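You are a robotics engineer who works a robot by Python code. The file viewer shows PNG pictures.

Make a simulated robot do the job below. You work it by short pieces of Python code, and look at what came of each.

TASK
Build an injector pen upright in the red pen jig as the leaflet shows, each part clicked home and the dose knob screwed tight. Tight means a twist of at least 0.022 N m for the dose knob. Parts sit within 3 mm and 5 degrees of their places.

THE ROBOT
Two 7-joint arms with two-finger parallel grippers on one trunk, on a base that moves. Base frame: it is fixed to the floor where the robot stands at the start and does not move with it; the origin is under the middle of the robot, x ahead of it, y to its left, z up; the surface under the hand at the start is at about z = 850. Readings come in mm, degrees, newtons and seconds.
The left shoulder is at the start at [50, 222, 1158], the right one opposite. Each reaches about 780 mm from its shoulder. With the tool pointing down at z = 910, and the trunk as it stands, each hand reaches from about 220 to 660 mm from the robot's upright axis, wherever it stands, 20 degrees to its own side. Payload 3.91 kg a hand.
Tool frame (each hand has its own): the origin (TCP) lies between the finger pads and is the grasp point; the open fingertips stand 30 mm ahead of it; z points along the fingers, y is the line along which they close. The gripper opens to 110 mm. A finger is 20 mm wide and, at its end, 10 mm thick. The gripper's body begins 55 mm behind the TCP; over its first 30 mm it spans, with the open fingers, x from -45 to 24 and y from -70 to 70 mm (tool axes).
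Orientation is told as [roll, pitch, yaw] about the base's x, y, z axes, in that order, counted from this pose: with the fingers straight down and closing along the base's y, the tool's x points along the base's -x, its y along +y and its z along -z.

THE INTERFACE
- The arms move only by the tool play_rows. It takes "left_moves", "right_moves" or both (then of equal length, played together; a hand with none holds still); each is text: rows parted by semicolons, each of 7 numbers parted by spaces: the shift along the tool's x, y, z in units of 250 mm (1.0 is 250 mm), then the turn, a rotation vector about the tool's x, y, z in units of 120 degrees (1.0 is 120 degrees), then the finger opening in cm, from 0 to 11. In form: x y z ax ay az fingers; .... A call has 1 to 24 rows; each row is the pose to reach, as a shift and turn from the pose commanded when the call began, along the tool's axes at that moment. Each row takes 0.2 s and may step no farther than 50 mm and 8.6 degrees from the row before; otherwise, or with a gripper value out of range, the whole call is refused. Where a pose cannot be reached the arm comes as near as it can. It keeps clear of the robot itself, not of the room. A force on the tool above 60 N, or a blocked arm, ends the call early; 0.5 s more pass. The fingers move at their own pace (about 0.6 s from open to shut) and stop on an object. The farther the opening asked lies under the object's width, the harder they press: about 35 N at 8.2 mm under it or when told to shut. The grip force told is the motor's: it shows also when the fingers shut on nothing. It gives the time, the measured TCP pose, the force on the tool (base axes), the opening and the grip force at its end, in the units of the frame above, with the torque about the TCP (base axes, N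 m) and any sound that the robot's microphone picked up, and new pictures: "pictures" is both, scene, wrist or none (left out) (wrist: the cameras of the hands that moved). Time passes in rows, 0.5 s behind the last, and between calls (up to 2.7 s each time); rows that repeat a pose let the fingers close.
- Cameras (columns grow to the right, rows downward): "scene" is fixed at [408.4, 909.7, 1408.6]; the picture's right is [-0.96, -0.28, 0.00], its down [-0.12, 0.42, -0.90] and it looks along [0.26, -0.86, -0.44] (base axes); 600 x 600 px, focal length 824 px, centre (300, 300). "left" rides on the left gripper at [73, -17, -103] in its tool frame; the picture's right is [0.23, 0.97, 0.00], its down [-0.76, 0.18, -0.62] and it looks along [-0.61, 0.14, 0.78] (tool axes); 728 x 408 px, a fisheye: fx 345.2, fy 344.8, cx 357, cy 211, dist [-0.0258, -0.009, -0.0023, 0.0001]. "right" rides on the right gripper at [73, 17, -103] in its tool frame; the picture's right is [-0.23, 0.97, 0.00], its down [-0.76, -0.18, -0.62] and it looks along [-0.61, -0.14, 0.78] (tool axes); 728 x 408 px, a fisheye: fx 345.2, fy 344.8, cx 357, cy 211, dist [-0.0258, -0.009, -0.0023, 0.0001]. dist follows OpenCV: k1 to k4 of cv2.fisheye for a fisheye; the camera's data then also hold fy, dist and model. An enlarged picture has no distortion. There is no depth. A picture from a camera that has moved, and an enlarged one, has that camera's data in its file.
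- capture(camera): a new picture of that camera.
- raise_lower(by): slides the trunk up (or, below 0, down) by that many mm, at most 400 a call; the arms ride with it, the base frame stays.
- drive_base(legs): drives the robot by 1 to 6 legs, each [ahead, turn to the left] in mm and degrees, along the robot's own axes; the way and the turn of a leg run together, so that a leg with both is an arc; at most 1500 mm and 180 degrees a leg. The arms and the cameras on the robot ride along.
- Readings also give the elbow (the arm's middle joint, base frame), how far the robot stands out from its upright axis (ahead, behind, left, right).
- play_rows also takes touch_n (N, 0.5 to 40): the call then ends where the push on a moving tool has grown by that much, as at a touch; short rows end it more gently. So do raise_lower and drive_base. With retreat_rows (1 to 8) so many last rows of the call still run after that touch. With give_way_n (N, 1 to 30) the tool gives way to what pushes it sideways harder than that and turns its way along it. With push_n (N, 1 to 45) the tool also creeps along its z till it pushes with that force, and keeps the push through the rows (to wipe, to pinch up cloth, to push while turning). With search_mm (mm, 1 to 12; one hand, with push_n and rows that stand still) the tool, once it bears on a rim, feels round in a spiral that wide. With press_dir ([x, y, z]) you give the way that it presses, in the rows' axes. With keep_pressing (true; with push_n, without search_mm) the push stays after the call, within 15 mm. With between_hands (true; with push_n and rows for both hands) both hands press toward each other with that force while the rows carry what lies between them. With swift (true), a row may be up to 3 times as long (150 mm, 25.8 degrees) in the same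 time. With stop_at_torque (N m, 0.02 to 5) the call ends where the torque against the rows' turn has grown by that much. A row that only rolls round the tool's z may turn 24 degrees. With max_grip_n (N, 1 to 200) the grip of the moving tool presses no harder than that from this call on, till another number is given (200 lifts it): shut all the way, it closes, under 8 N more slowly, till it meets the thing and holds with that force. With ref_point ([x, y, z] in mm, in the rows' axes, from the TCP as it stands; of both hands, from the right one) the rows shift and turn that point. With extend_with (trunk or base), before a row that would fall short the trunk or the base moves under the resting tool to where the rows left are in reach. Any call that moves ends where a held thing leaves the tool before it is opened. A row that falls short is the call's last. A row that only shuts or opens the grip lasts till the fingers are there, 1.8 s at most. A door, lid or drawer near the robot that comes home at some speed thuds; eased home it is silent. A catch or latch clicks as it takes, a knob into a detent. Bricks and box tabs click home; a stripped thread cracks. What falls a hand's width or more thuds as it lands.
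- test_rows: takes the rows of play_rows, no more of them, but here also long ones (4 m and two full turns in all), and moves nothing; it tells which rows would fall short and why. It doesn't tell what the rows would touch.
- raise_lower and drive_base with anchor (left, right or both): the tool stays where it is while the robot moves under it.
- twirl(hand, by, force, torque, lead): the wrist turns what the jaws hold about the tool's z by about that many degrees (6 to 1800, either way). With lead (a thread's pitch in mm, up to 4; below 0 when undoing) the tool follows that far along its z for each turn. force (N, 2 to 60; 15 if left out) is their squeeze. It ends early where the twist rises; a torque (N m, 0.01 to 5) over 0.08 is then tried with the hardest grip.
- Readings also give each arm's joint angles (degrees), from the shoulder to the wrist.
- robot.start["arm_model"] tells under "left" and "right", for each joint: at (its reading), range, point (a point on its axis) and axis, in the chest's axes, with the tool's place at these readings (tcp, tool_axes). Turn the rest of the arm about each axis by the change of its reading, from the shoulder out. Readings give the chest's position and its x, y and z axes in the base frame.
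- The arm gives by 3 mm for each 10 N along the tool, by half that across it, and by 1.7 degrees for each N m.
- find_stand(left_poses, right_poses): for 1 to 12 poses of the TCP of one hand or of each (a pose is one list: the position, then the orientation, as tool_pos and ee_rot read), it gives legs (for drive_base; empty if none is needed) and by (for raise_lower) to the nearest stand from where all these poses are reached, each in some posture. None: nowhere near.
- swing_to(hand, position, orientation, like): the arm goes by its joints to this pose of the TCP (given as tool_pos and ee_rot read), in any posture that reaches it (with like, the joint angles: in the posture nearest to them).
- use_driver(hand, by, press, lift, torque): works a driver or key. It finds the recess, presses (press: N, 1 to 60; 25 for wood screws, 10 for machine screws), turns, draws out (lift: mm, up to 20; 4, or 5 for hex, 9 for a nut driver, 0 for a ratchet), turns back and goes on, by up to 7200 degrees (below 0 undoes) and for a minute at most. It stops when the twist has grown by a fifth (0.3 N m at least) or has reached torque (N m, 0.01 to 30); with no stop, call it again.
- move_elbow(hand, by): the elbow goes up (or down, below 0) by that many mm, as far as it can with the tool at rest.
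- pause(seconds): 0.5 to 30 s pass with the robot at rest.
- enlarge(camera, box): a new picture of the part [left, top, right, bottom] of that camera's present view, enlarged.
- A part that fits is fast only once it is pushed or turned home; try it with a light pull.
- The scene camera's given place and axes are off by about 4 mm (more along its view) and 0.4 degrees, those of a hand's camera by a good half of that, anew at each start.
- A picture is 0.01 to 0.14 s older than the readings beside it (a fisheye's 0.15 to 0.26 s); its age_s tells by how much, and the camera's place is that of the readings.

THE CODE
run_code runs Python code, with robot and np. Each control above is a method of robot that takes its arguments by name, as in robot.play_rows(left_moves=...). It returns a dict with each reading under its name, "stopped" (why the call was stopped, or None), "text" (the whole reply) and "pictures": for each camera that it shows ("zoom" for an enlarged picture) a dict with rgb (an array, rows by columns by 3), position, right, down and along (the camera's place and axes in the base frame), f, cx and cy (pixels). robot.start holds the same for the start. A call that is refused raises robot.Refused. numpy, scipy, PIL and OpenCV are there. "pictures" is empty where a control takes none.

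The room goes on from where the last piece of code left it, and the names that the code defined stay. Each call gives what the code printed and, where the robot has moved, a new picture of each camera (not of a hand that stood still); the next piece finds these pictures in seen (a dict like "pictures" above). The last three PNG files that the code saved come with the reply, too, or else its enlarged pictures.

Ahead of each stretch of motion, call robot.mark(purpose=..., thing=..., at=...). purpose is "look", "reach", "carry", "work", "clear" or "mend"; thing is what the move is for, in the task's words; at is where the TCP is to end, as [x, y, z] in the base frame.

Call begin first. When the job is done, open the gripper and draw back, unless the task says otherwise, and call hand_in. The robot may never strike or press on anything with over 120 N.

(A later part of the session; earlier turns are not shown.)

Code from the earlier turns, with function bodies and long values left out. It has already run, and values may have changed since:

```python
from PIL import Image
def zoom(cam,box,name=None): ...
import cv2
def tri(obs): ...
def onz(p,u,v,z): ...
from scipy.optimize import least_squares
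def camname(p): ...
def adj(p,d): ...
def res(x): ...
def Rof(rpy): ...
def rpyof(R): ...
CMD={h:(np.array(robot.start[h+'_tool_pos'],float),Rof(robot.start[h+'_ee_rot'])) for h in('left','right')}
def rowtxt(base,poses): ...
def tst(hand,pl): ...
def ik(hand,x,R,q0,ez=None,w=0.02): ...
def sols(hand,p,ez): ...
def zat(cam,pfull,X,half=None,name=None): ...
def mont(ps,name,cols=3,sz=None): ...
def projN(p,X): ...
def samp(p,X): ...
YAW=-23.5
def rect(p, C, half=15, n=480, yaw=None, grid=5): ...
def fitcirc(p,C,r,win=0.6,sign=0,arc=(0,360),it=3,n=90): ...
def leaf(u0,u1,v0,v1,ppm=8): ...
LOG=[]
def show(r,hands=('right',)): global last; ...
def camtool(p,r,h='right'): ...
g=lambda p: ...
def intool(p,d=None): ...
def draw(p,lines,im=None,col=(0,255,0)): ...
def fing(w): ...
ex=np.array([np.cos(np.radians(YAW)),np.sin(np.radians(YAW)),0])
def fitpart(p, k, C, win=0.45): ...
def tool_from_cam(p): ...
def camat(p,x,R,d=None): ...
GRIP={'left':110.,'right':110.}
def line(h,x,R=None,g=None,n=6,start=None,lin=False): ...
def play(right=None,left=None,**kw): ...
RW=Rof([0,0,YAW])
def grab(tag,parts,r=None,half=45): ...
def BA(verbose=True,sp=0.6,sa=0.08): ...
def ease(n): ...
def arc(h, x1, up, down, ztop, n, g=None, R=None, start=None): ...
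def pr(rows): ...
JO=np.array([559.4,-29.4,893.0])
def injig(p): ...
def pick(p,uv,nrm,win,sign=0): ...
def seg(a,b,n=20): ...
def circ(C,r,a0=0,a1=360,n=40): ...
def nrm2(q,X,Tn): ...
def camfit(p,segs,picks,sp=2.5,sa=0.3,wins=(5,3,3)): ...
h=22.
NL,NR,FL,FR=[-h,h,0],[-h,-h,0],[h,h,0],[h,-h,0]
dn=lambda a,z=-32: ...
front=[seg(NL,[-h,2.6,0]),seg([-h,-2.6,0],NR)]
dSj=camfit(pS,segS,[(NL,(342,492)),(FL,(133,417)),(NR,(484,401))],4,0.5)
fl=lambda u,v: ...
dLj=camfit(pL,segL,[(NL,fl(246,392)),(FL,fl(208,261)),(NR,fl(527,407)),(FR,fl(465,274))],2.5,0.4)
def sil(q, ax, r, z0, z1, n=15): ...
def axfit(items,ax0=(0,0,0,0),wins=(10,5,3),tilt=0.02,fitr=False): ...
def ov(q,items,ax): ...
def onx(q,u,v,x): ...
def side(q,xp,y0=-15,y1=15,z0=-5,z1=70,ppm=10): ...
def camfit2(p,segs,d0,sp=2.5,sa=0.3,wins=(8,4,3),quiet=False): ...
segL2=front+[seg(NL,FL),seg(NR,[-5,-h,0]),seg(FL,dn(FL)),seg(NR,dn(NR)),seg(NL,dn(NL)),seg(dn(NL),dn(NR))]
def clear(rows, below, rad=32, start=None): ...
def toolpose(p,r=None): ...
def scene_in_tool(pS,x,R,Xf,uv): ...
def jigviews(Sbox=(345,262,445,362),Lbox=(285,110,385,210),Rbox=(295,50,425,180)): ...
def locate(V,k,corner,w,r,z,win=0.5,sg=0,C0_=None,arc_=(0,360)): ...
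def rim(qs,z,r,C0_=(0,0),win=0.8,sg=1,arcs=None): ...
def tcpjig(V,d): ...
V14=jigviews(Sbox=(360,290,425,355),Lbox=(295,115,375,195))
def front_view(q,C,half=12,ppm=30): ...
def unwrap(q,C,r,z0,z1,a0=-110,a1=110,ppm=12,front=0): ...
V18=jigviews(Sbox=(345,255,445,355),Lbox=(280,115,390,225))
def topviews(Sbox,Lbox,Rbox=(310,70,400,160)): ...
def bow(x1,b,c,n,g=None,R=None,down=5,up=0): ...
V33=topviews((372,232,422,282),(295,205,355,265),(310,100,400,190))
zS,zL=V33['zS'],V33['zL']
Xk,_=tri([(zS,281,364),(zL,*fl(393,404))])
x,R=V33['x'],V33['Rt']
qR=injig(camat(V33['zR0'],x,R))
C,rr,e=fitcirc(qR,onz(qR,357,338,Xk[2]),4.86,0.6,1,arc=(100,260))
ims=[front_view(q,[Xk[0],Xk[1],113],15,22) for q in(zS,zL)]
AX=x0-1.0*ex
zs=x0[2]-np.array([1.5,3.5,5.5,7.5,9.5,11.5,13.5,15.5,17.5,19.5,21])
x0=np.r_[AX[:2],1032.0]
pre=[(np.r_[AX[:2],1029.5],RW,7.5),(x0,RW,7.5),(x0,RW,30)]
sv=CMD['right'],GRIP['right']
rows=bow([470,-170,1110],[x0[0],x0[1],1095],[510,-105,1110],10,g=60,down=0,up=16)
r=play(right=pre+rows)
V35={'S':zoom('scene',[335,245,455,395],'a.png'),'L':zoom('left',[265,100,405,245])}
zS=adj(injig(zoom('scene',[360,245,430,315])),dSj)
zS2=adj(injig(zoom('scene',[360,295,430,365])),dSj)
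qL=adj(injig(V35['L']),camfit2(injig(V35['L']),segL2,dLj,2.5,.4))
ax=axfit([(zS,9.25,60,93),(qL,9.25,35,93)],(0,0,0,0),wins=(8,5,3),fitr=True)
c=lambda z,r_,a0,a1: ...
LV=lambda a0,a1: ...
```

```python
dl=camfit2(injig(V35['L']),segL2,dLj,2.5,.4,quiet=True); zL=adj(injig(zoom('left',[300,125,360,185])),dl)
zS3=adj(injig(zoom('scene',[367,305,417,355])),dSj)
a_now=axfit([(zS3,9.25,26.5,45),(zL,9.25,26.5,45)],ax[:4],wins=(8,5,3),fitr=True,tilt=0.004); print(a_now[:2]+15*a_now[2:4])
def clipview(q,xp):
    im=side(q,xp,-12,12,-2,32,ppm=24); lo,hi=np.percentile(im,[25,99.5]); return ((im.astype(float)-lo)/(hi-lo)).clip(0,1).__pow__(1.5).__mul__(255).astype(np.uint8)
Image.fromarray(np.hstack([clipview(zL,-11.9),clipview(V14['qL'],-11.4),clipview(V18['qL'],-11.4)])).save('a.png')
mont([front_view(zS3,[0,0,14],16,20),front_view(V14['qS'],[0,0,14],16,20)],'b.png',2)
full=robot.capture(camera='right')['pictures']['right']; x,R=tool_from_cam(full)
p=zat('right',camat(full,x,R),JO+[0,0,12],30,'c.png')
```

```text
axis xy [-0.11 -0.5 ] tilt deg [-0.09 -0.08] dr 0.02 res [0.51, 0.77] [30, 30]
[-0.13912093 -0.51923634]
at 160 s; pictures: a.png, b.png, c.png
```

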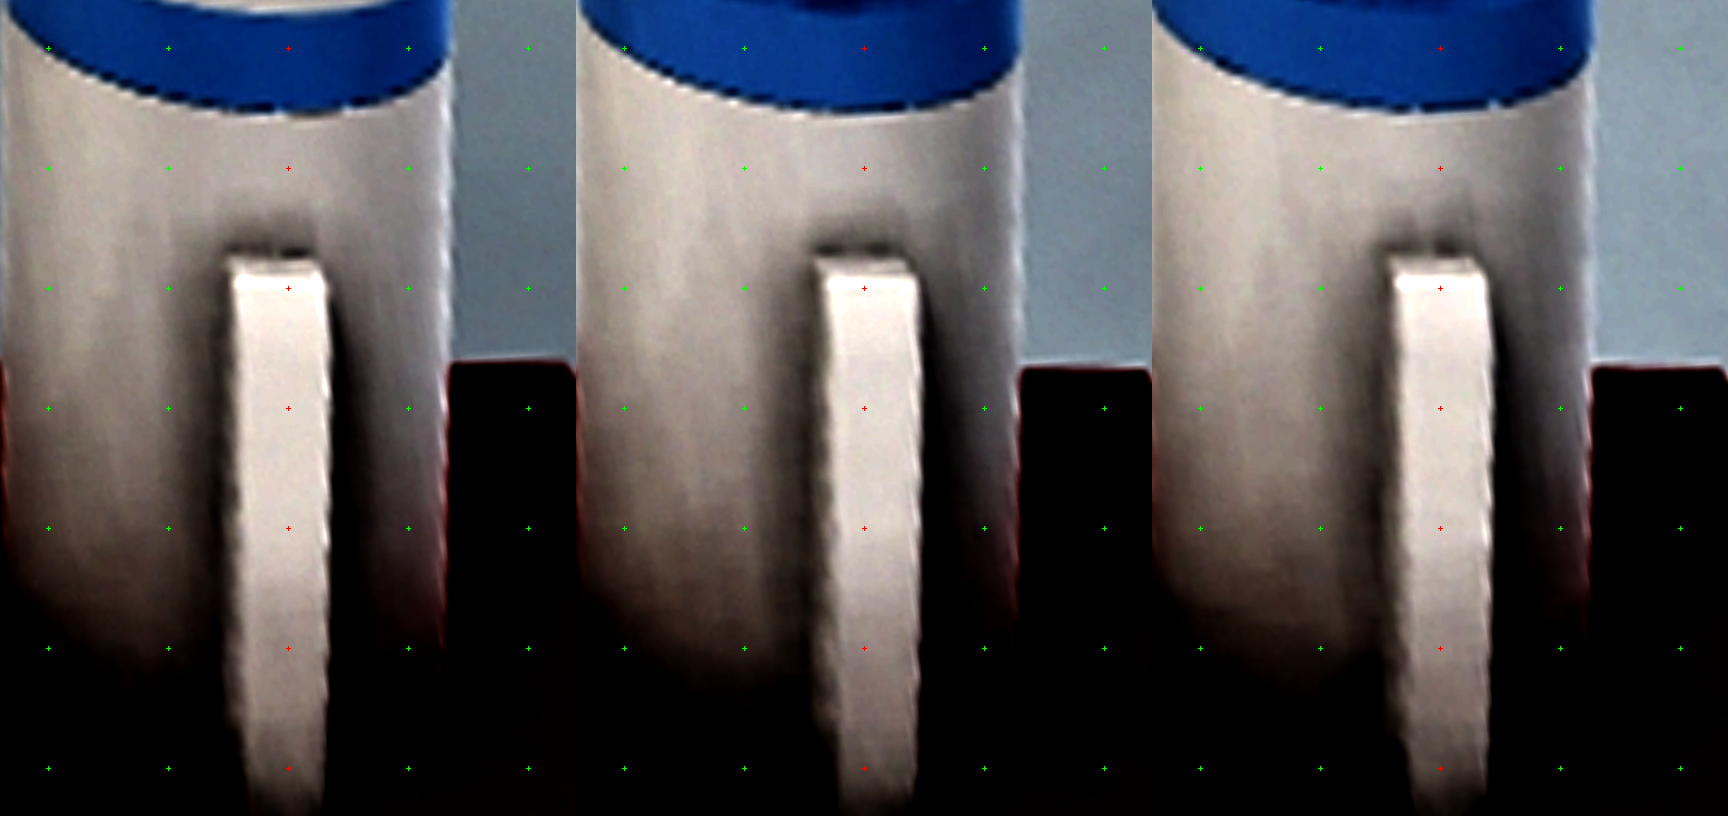

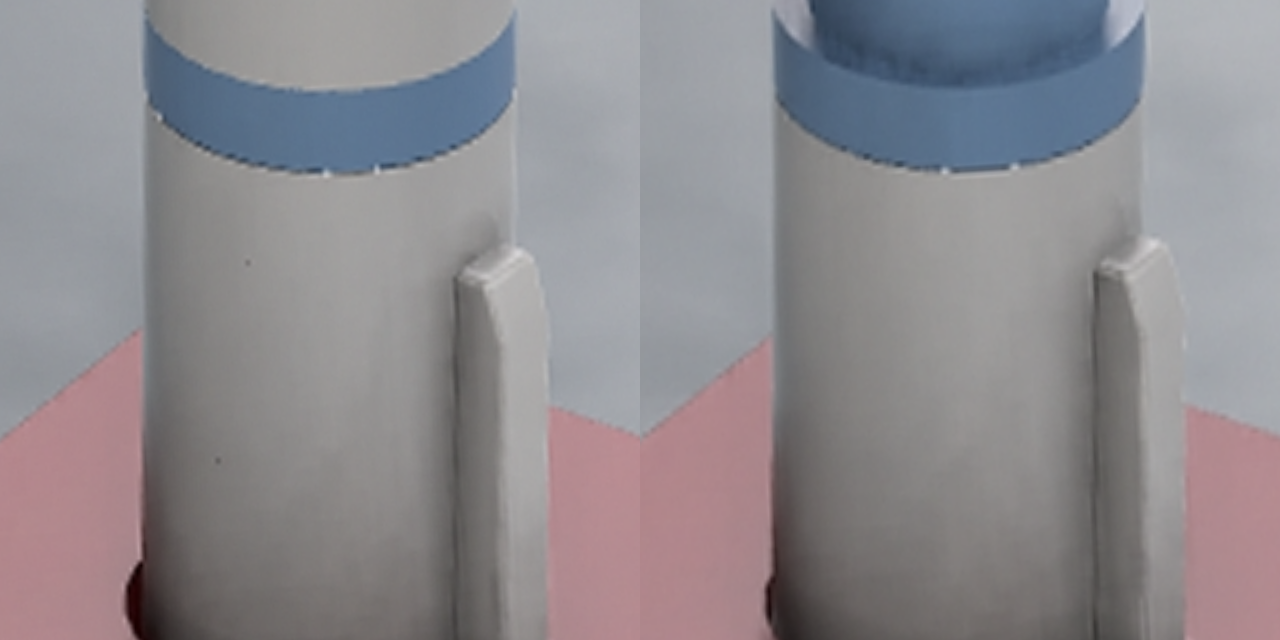

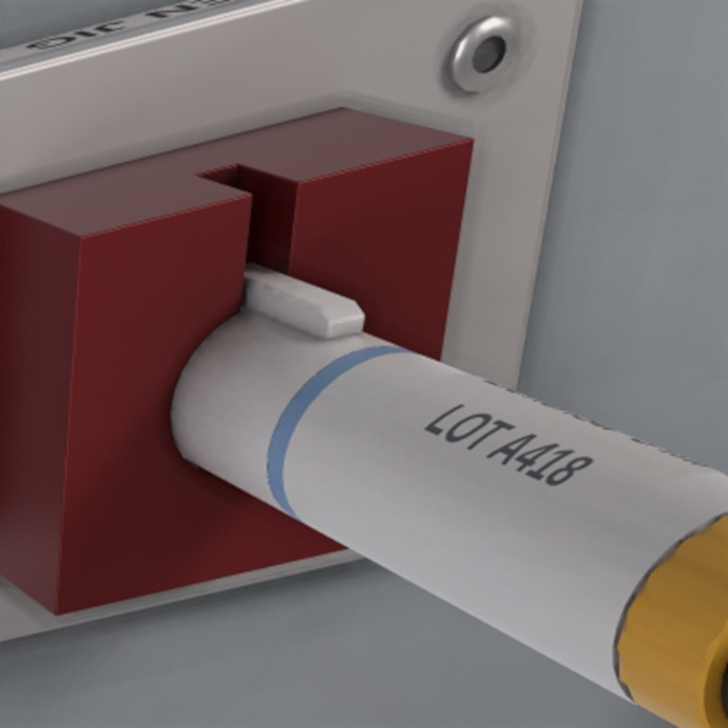

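```python
zS4=adj(injig(zoom('scene',[368,268,418,318])),dSj); zL4=adj(injig(zoom('left',[298,160,358,220])),dl)
x,R=tool_from_cam(full); pj=zat('right',camat(full,x,R),JO+[0,0,0],40); pjq=injig(camat(pj,x,R))
segRj=front+[seg(NR,FR),seg(NL,[-5,h,0]),seg(NR,dn(NR)),seg(dn(NL),dn(NR)),seg(NL,dn(NL))]
dj=camfit2(pjq,segRj,np.zeros(6),1.5,0.2,wins=(25,12,5,3))
zR4=adj(injig(camat(zat('right',camat(full,x,R),JO+[0,0,62],32),x,R)),dj)
a_b=axfit([(zS4,9.25,35,90),(zL4,9.25,35,90),(zR4,9.25,35,90)],ax[:4],wins=(8,5,3),fitr=True); Cb=a_b[:2]+64*a_b[2:4]; print(Cb)
def unw(q,C,r,z0,z1,a0=-100,a1=100,k=4,ppm=8):
    a=np.radians(np.arange(a0,a1,1/k)); Z=np.linspace(z1,z0,int((z1-z0)*ppm))
    im=samp(q,np.stack(np.broadcast_arrays(C[0]-r*np.cos(a)[None],C[1]-r*np.sin(a)[None],Z[:,None]),-1)).mean(-1)
    ref=im[:int(5*ppm)].mean(0); im=((im/ref-1)*8+0.6).clip(0,1); im=np.ascontiguousarray(np.repeat((im*255).astype(np.uint8)[...,None],3,-1))
    for d_ in range(-90,91,10):
        u=int((d_-a0)*k); cv2.line(im,(u,0),(u,25 if d_%30==0 else 12),(255,0,0) if d_==0 else (0,200,0),1)
    return im
Image.fromarray(np.vstack([unw(q,Cb,9.3,40,94) for q in(zS4,zL4,zR4)])).save('a.png')
```

```text
camfit [-2.8  -2.24  3.19  0.37 -0.2   0.04] med 0.34 140 140
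axis xy [-0.23 -0.54] tilt deg [-0.21  0.15] dr 0.1 res [0.73, 1.02, 0.47] [30, 30, 30]
[-0.46418587 -0.36542793]
at 160 s; pictures: a.png
```

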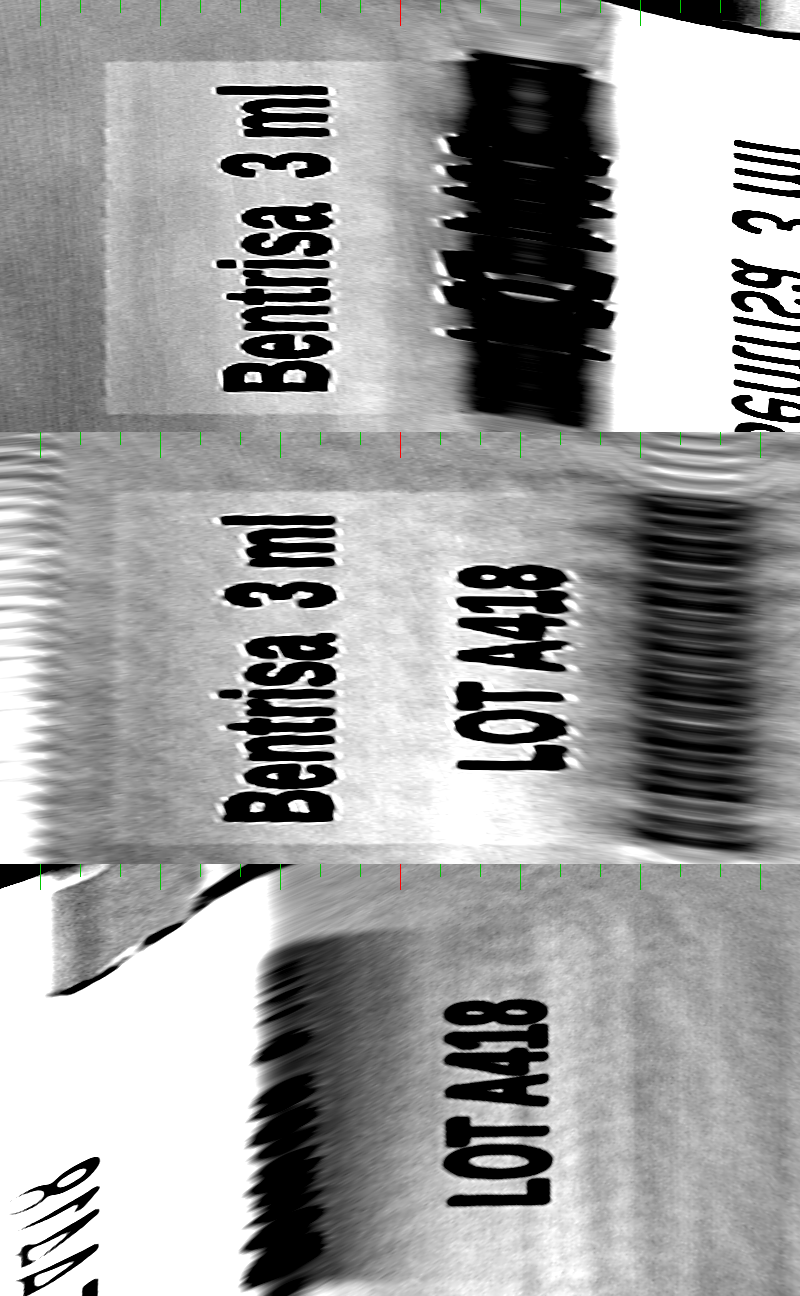

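```python
zR3=adj(injig(camat(p,x,R)),dj)
a_c=axfit([(zS3,9.25,3,30),(zL,9.25,3,30),(zR3,9.25,8,30)],ax[:4],wins=(8,5,3),fitr=True,tilt=0.003); Cc=a_c[:2]+12*a_c[2:4]; print(Cc)
def edges(v,sgn,n=12):
    psi,rho,w_=v; c_,s_=np.cos(np.radians(psi)),np.sin(np.radians(psi))
    xy=Cc+np.array([[c_,-s_],[s_,c_]])@np.array([-rho,sgn*w_]); return np.c_[np.tile(xy,(n,1)),np.linspace(4,15,n)],np.tile([0,0,1.],(n,1))
items=[(zS3,1),(zS3,-1),(zL,1),(zL,-1),(zR3,1),(zR3,-1)]
for v0 in([-4,12.2,2.0],[-2,12.4,2.0],[-6,12.0,2.0]):
    v=np.array(v0,float)
    for w_ in(6,4,3):
        E=[]
        for q,sg in items:
            uv,nn=nrm2(q,*edges(v,sg)); e,ok=pick(q,uv,nn,w_); E.append((e,nn,ok))
        s_=least_squares(lambda v:np.concatenate([((projN(q,edges(v,sg)[0])-e)*nn).sum(1)*ok for (q,sg),(e,nn,ok) in zip(items,E)]),v,loss='soft_l1'); v=s_.x
    print(v.round(2),[float(np.median(a).round(2)) for a in np.split(s_.fun,6)])
mont([draw(q,[edges(v,1)[0],edges(v,-1)[0]]+np.split(sil(q,a_c,9.25,3,30)[0],2)) for q in(zS3,zL,zR3)],'a.png',3,600)
```

```text
axis xy [-0.19 -0.43] tilt deg [-0.42  0.05] dr 0.1 res [0.5, 0.41, 0.47] [28, 30, 30]
[-0.27596279 -0.42211495]
[-4.78 12.21  1.98] [0.79, 0.23, -1.2, -1.14, -0.34, 0.99]
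[-4.75 12.21  1.98] [0.62, 0.22, -1.2, -1.11, -0.39, 0.95]
[-4.79 12.21  1.99] [0.72, 0.13, -1.27, -1.1, -0.49, 0.92]
at 160 s; pictures: a.png
```

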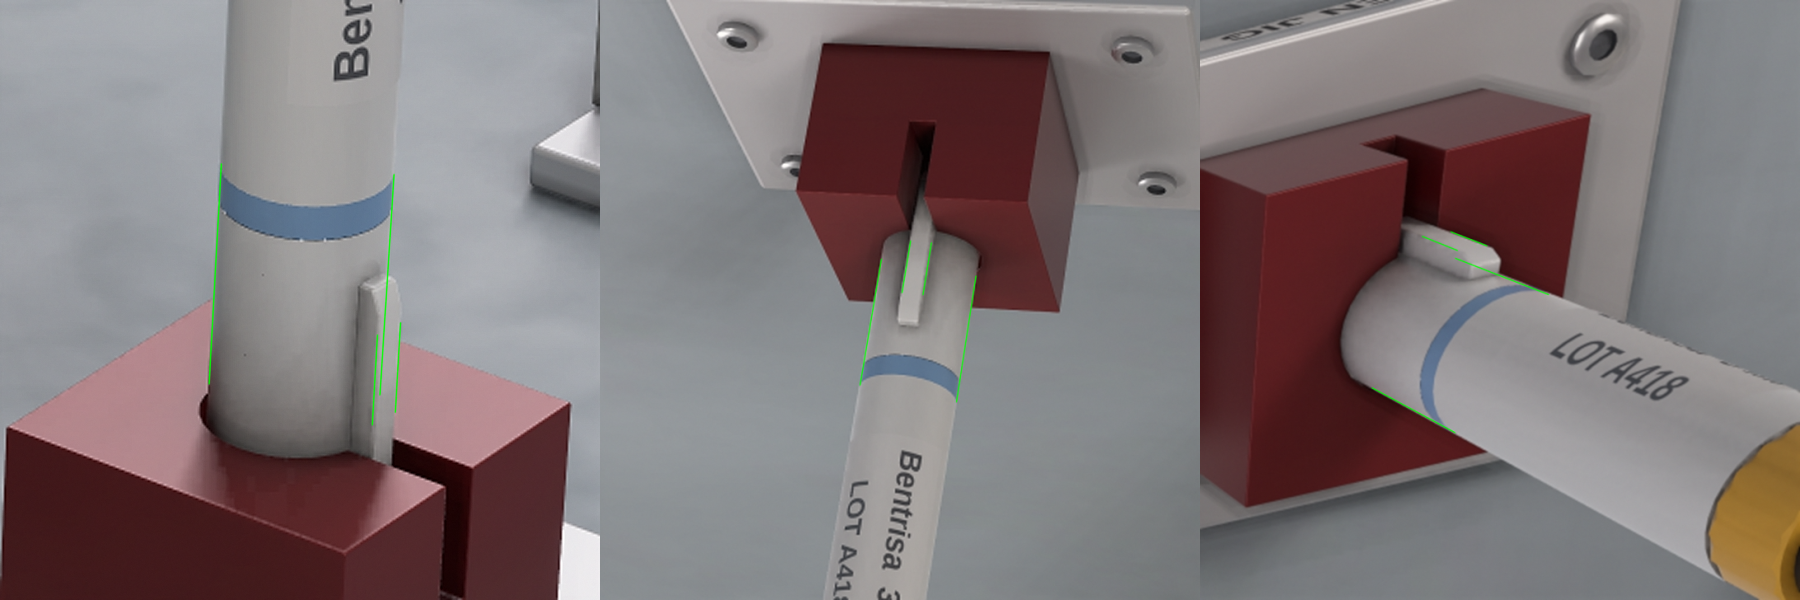

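```python
x0=CMD['right'][0]
rows=bow([557.4,-29.7,1009],[510,-105,1112],[557.4,-29.7,1105],13,g=31,down=42); pr(rows)
robot.mark(purpose='mend',thing='injector pen, clip turned in the jig slot',at=[557.4,-29.7,1009])
r=play(right=rows)
V36=topviews((372,240,422,290),(295,195,355,255),(305,110,415,220))
pt=intool(V36['zR0'])
```

```text
[[ 472.5 -165.9 1110.1   59.2]
 [ 480.  -153.7 1110.3   56.9]
 [ 492.  -134.3 1110.    53.2]
 [ 507.6 -109.3 1108.2   48.4]
 [ 525.1  -81.2 1103.1   42.8]
 [ 542.1  -54.1 1092.3   37. ]
 [ 553.9  -35.3 1073.7   31.4]
 [ 557.4  -29.7 1052.2   31. ]
 [ 557.4  -29.7 1034.1   31. ]
 [ 557.4  -29.7 1020.9   31. ]
 [ 557.4  -29.7 1013.    31. ]
 [ 557.4  -29.7 1009.5   31. ]
 [ 557.4  -29.7 1009.    31. ]]
t 162.7 stopped: None
right [558.5, -31.4, 1009.1] [0.0, 0.2, -23.6] F [-0.2, -0.1, 0.5] M [0.0, 0.02, -0.02] grip 31.9 0.0 q [92.8, 5.0, -89.7, 52.0, -88.0, 92.3, -109.3]
  | right joints allow a turn about the tool's z of: [280.0, -60.0]
camfit [ 3.73 -0.32  3.92  0.22  0.4   0.36] med 0.24 160 160
at 163 s; pictures: scene, right, a.png, b.png, c.png
```

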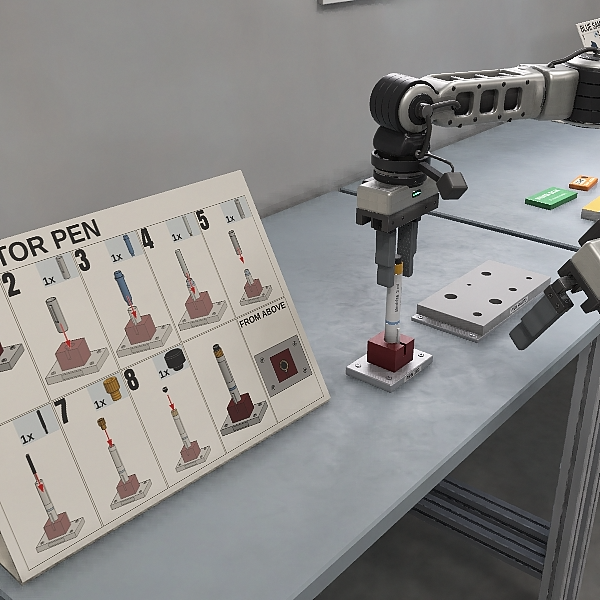

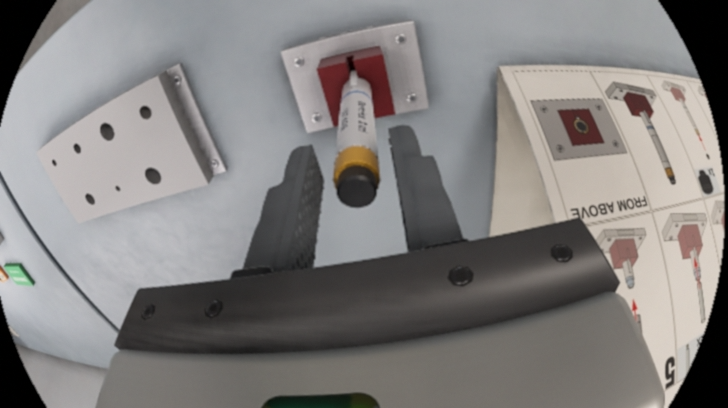

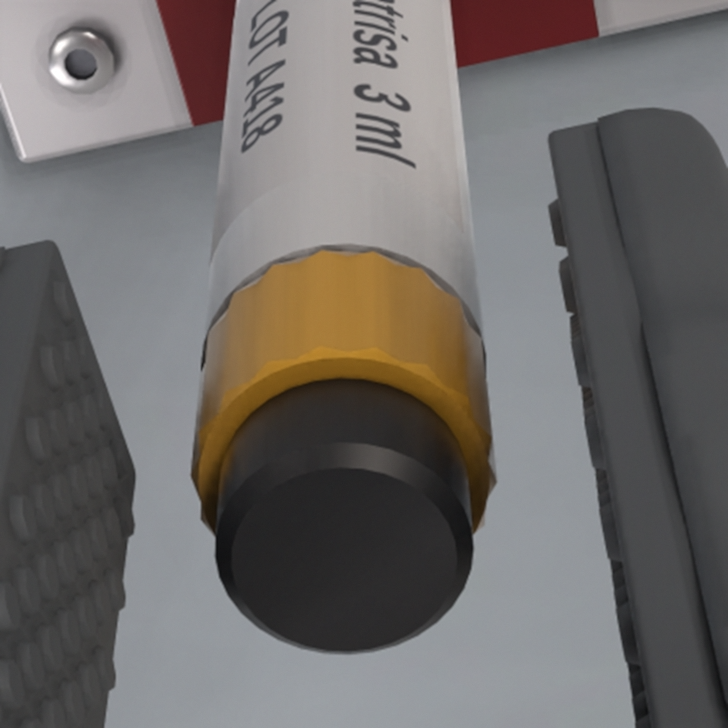

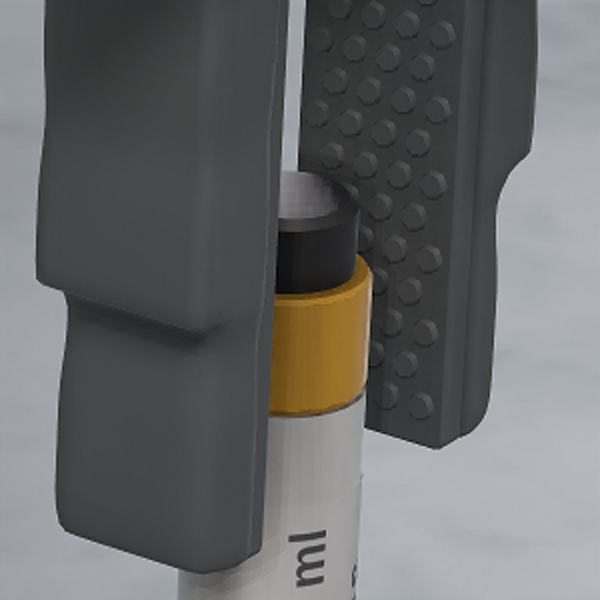

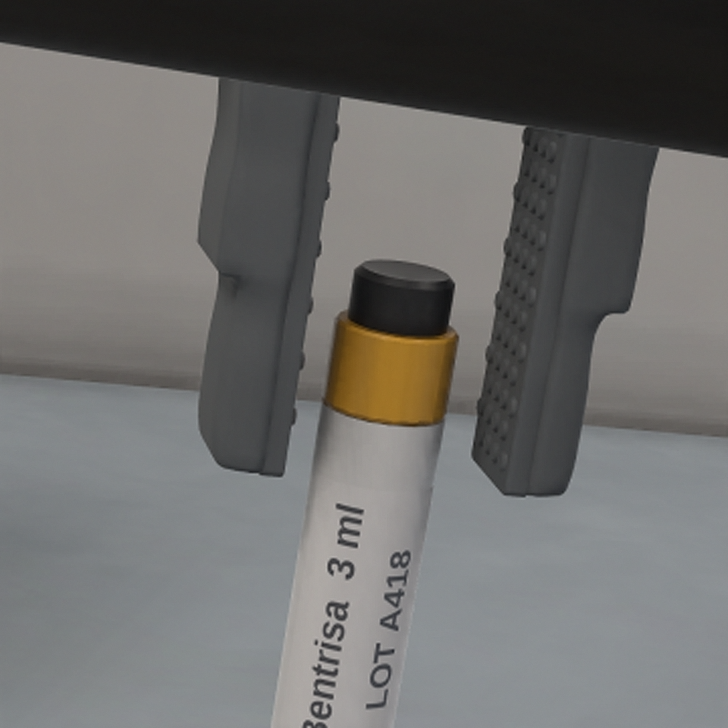

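```python
def clipyaw(name='a.png',v0=-3):
    global Cc
    VL=zoom('left',[265,100,405,245]); dl=camfit2(injig(VL),segL2,dLj,2.5,.4,quiet=True); zL=adj(injig(zoom('left',[300,125,360,185])),dl)
    zS3=adj(injig(zoom('scene',[367,305,417,355])),dSj)
    a_c=axfit([(zS3,9.25,26.5,45),(zL,9.25,26.5,45)],(-.2,-.3,0,0),wins=(8,5,3),fitr=True,tilt=0.003); Cc=a_c[:2]+12*a_c[2:4]
    its=[(zS3,1),(zS3,-1),(zL,1),(zL,-1)]; psi=v0
    for w_ in(8,4,3):
        E=[]
        for q,sg in its:
            uv,nn=nrm2(q,*edges([psi,12.21,1.98],sg)); e,ok=pick(q,uv,nn,w_); E.append((e,nn,ok))
        s_=least_squares(lambda v:np.concatenate([((projN(q,edges([v[0],12.21,1.98],sg)[0])-e)*nn).sum(1)*ok for (q,sg),(e,nn,ok) in zip(its,E)]),[psi],loss='soft_l1'); psi=s_.x[0]
    print('clip yaw',round(psi,2),'axis',Cc.round(2),[float(np.median(a).round(2)) for a in np.split(s_.fun,4)])
    Image.fromarray(np.hstack([clipview(zL,-12.2),clipview(V18['qL'],-12.2)])).save(name)
    return psi
clipyaw()
print('button top in tool',onz(pt,344,560,-1.9).round(2), fitcirc(pt,onz(pt,344,560,-1.9),6.45,0.4,-1,arc=(-100,100)))
```

```text
axis xy [-0.1  -0.56] tilt deg [-0.15 -0.02] dr 0.05 res [0.43, 0.82] [30, 30]
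clip yaw -4.69 axis [-0.13 -0.56] [0.49, -0.0, -0.51, -0.26]
button top in tool [ 2.19  1.43 -1.9 ] (array([ 2.06716266,  1.41506589, -1.9       ]), np.float64(6.348484833024553), np.float64(0.03684099731905688))
at 163 s; pictures: a.png
```

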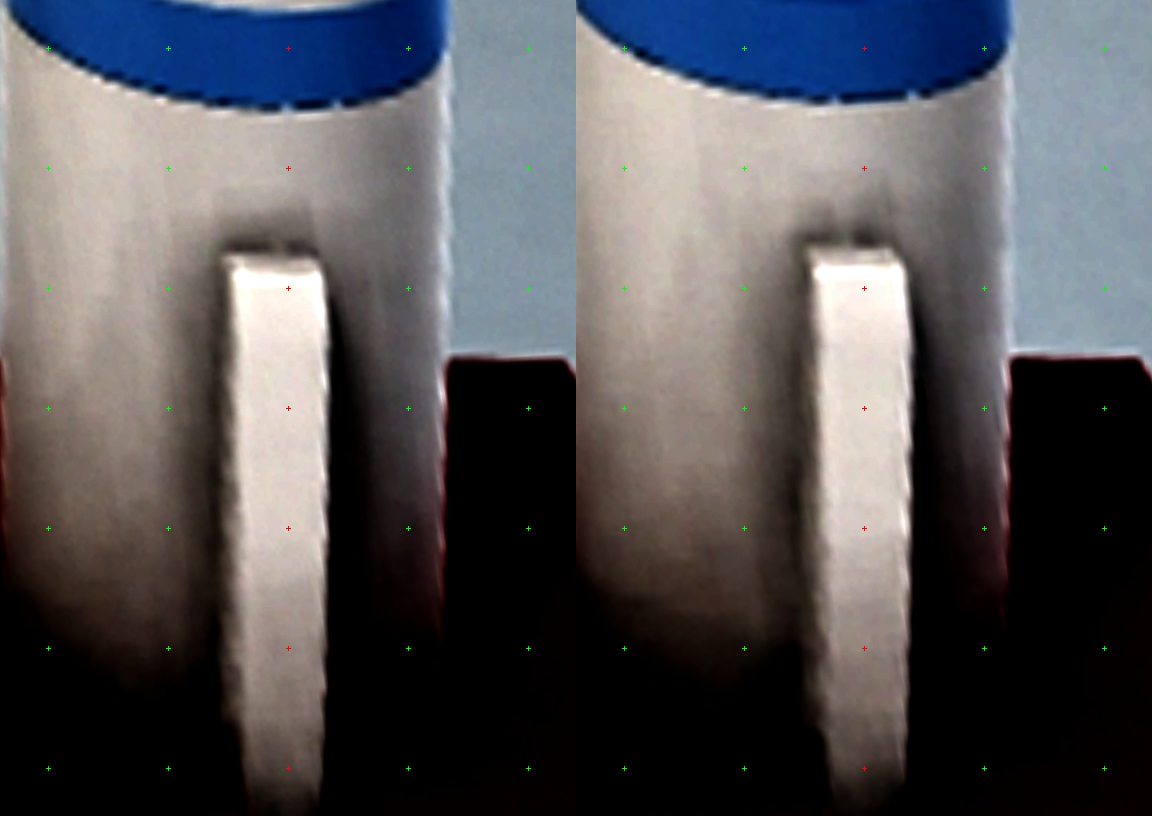

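```python
tg=CMD['right'][0]+RW@np.array([1.2,1.5,0]); RT=Rof([0,0,YAW+4.5])
rows=[(tg,RW,24),(tg,RW,15.0)]+line('right',tg,RT,15.0,n=3,start=(tg,RW,15.0))
robot.mark(purpose='mend',thing='injector pen, clip turned in the jig slot',at=[float(a) for a in tg])
r=play(right=rows)
clipyaw(v0=-1)
```

```text
t 164.0 stopped: None
right [558.3, -29.6, 1008.0] [-0.2, 0.1, -19.2] F [-0.1, -0.2, 0.6] M [-0.01, 0.02, 0.01] grip 18.2 11.3 q [92.9, 4.4, -89.7, 51.3, -88.0, 92.4, -113.9]
  | right joints allow a turn about the tool's z of: [280.0, -50.0]
axis xy [0.36 0.2 ] tilt deg [-0.28 -0.06] dr 0.03 res [0.33, 0.7] [30, 30]
clip yaw -0.46 axis [0.3  0.19] [0.4, -0.11, -0.35, 0.02]
at 164 s; pictures: scene, right, a.png
```

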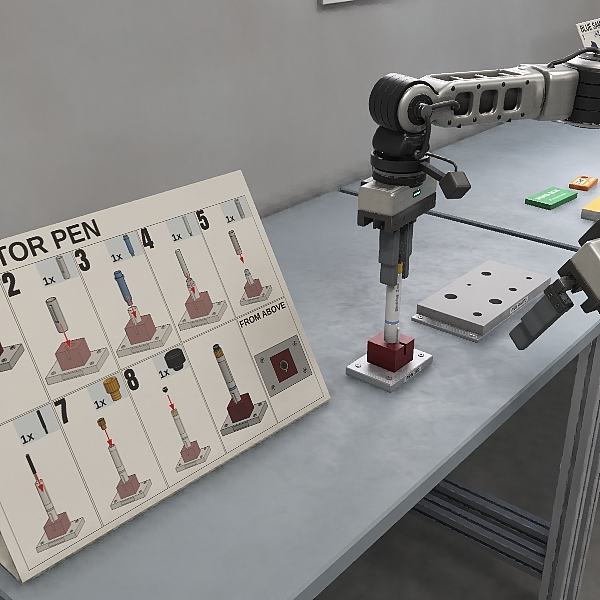

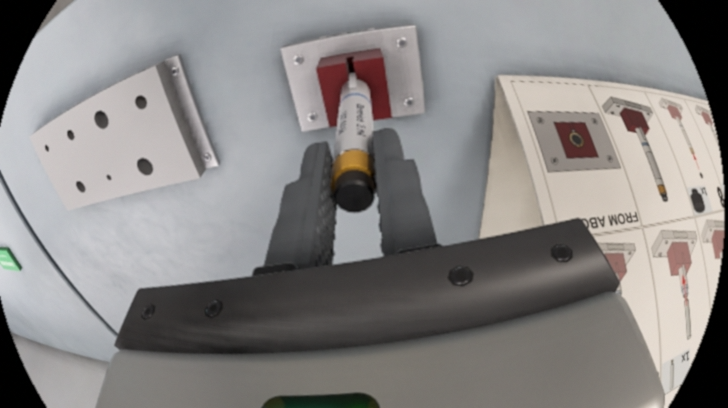

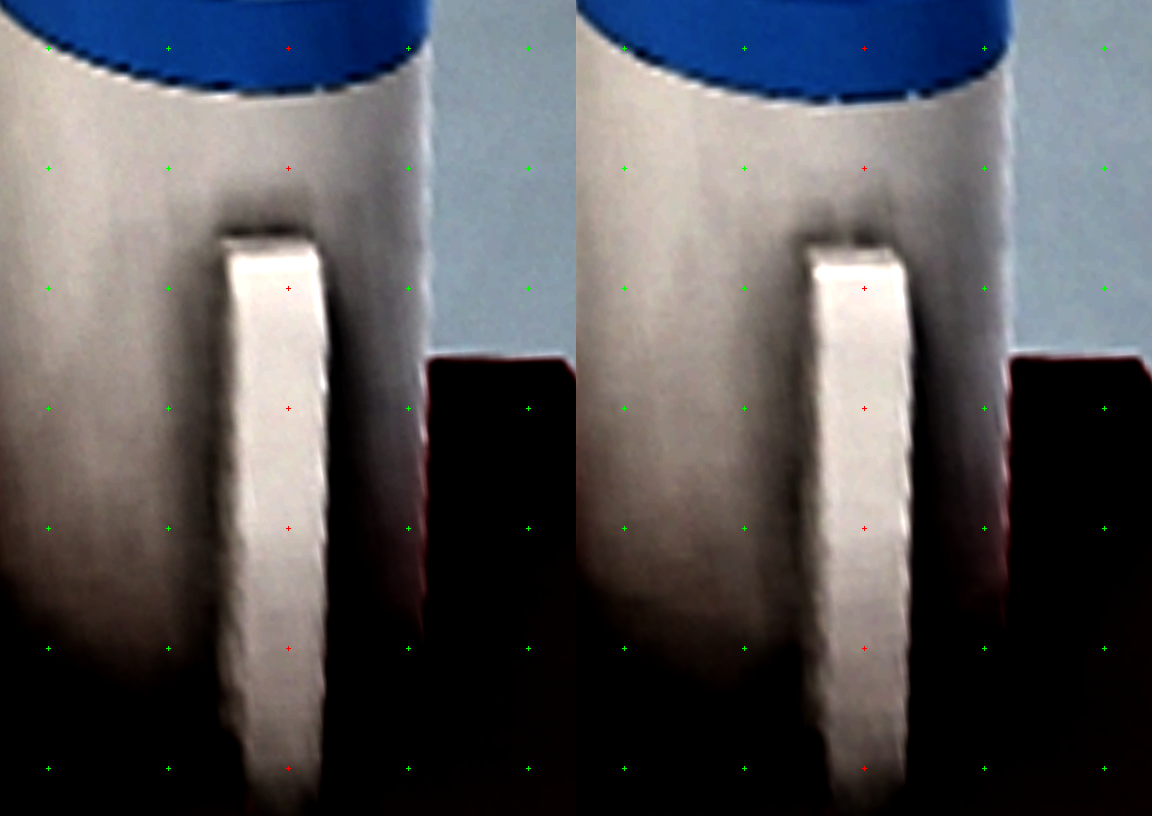

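```python
x0=CMD['right'][0].copy()
robot.mark(purpose='clear',thing='injector pen',at=[470,-170,1110])
GRIP['right']=32
rows=[(x0,RT,32)]+bow([470,-170,1110],[x0[0],x0[1],1100],[510,-105,1110],12,g=70,down=0,up=40)
r=play(right=rows)
clipyaw('d.png',v0=-1)
V37={'S':zoom('scene',[335,245,455,395],'a.png'),'L':zoom('left',[265,100,405,245])}
Image.fromarray(V37['L']['rgb'][::-1,::-1]).save('b.png')
zS=adj(injig(zoom('scene',[360,245,430,315])),dSj); zS2=adj(injig(zoom('scene',[360,295,430,365])),dSj)
qL=adj(injig(V37['L']),camfit2(injig(V37['L']),segL2,dLj,2.5,.4))
ax=axfit([(zS,9.25,60,93),(qL,9.25,35,93)],(0,0,0,0),wins=(8,5,3),fitr=True); print('top offset',(ax[:2]+117*ax[2:4]).round(2))
mont([draw(zS,LV(40,120)),draw(zS2,LV(40,120))],'c.png',2,600)
print([l for t in LOG for l in t.split('\n') if l.startswith('heard')])
```

```text
t 167.1 stopped: None
right [470.7, -171.2, 1110.8] [-0.1, -0.1, -19.1] F [-0.6, 0.1, 0.0] M [0.0, -0.01, -0.03] grip 70.1 0.1 q [102.2, 37.3, -83.8, 90.1, -80.1, 103.5, -106.3]
  | right joints allow a turn about the tool's z of: [280.0, -60.0]
axis xy [-0.13 -0.05] tilt deg [-0.08 -0.07] dr 0.02 res [0.49, 0.74] [30, 30]
clip yaw 0.28 axis [-0.15 -0.07] [0.74, 0.24, -0.76, -0.01]
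camfit [3.95 0.09 4.07 0.2  0.35 0.35] med 0.04 160 160
axis xy [-0.65  0.08] tilt deg [ 0.26 -0.1 ] dr 0.11 res [0.18, 0.16] [30, 30]
top offset [-0.11 -0.13]
['heard: snap', 'heard: snap', 'heard: snap']
at 167 s; pictures: scene, right, a.png, b.png, c.png
```

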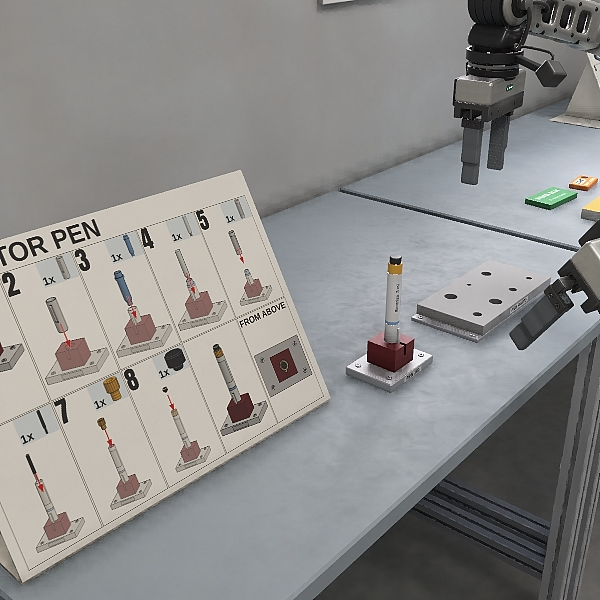

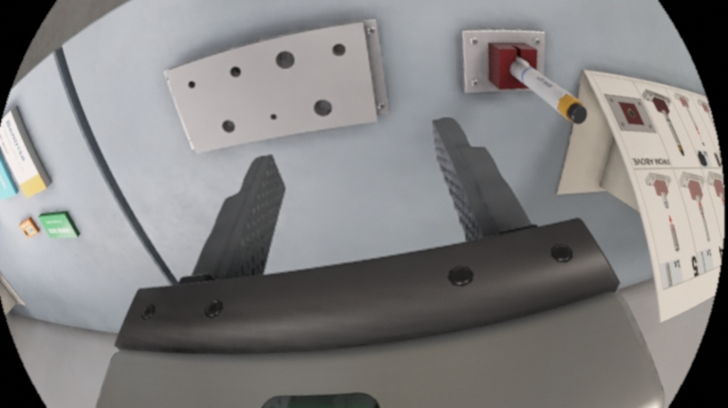

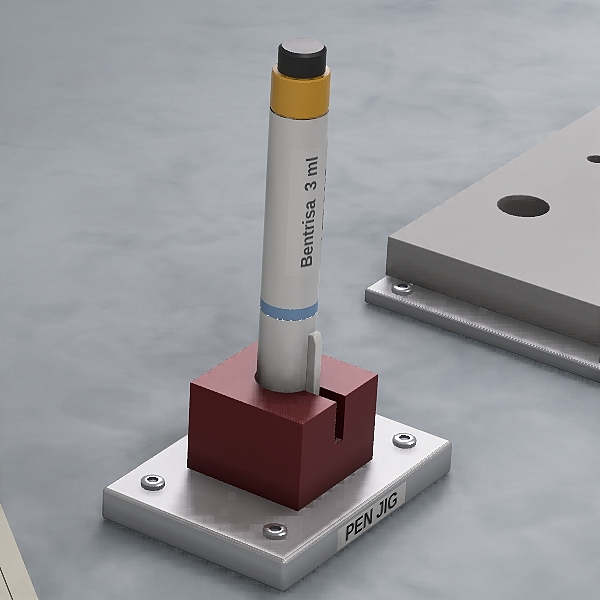

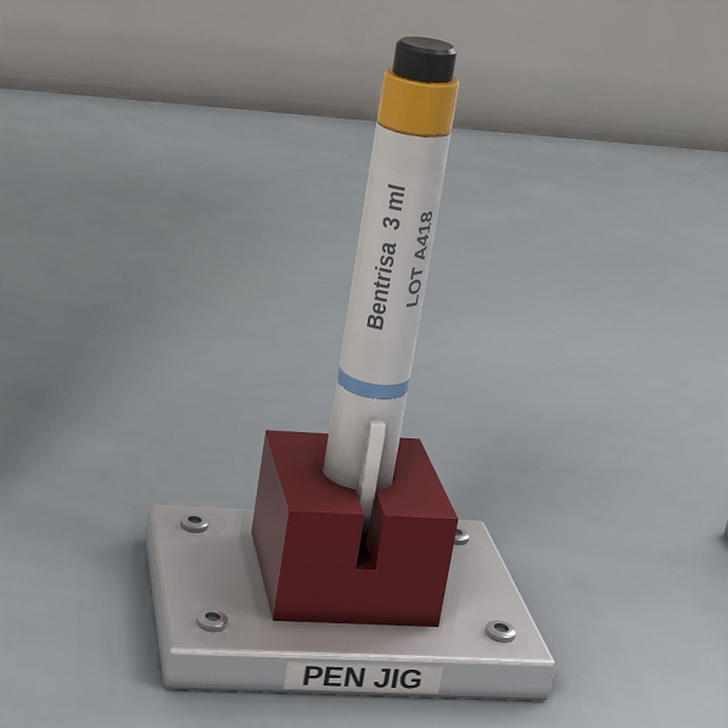

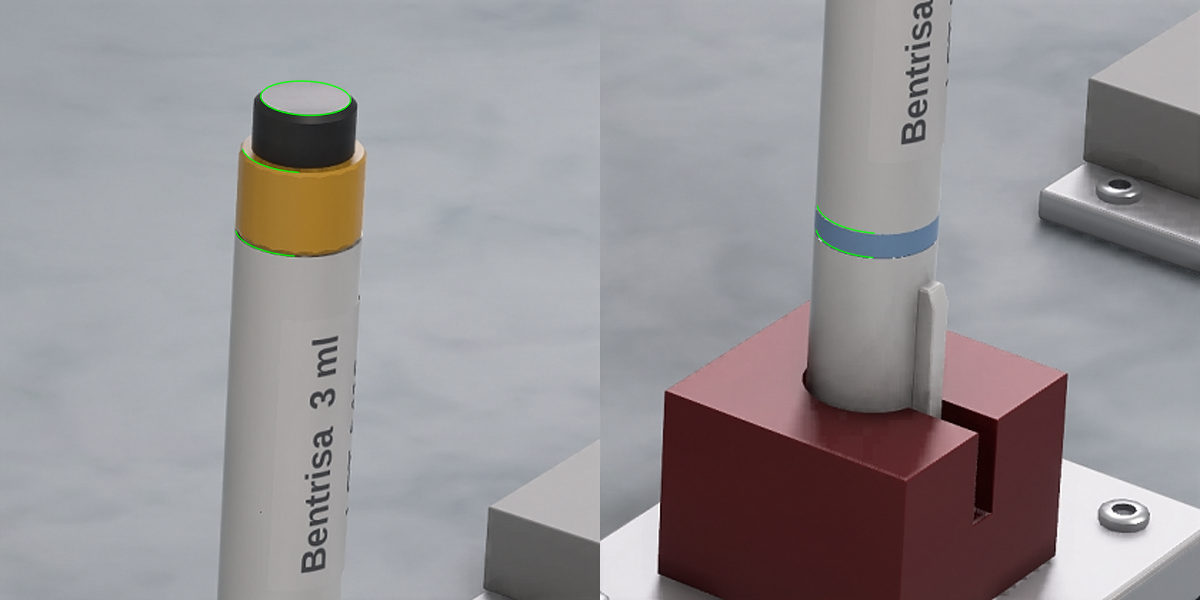

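Request:
hand_in()

```text
Handed in.
```

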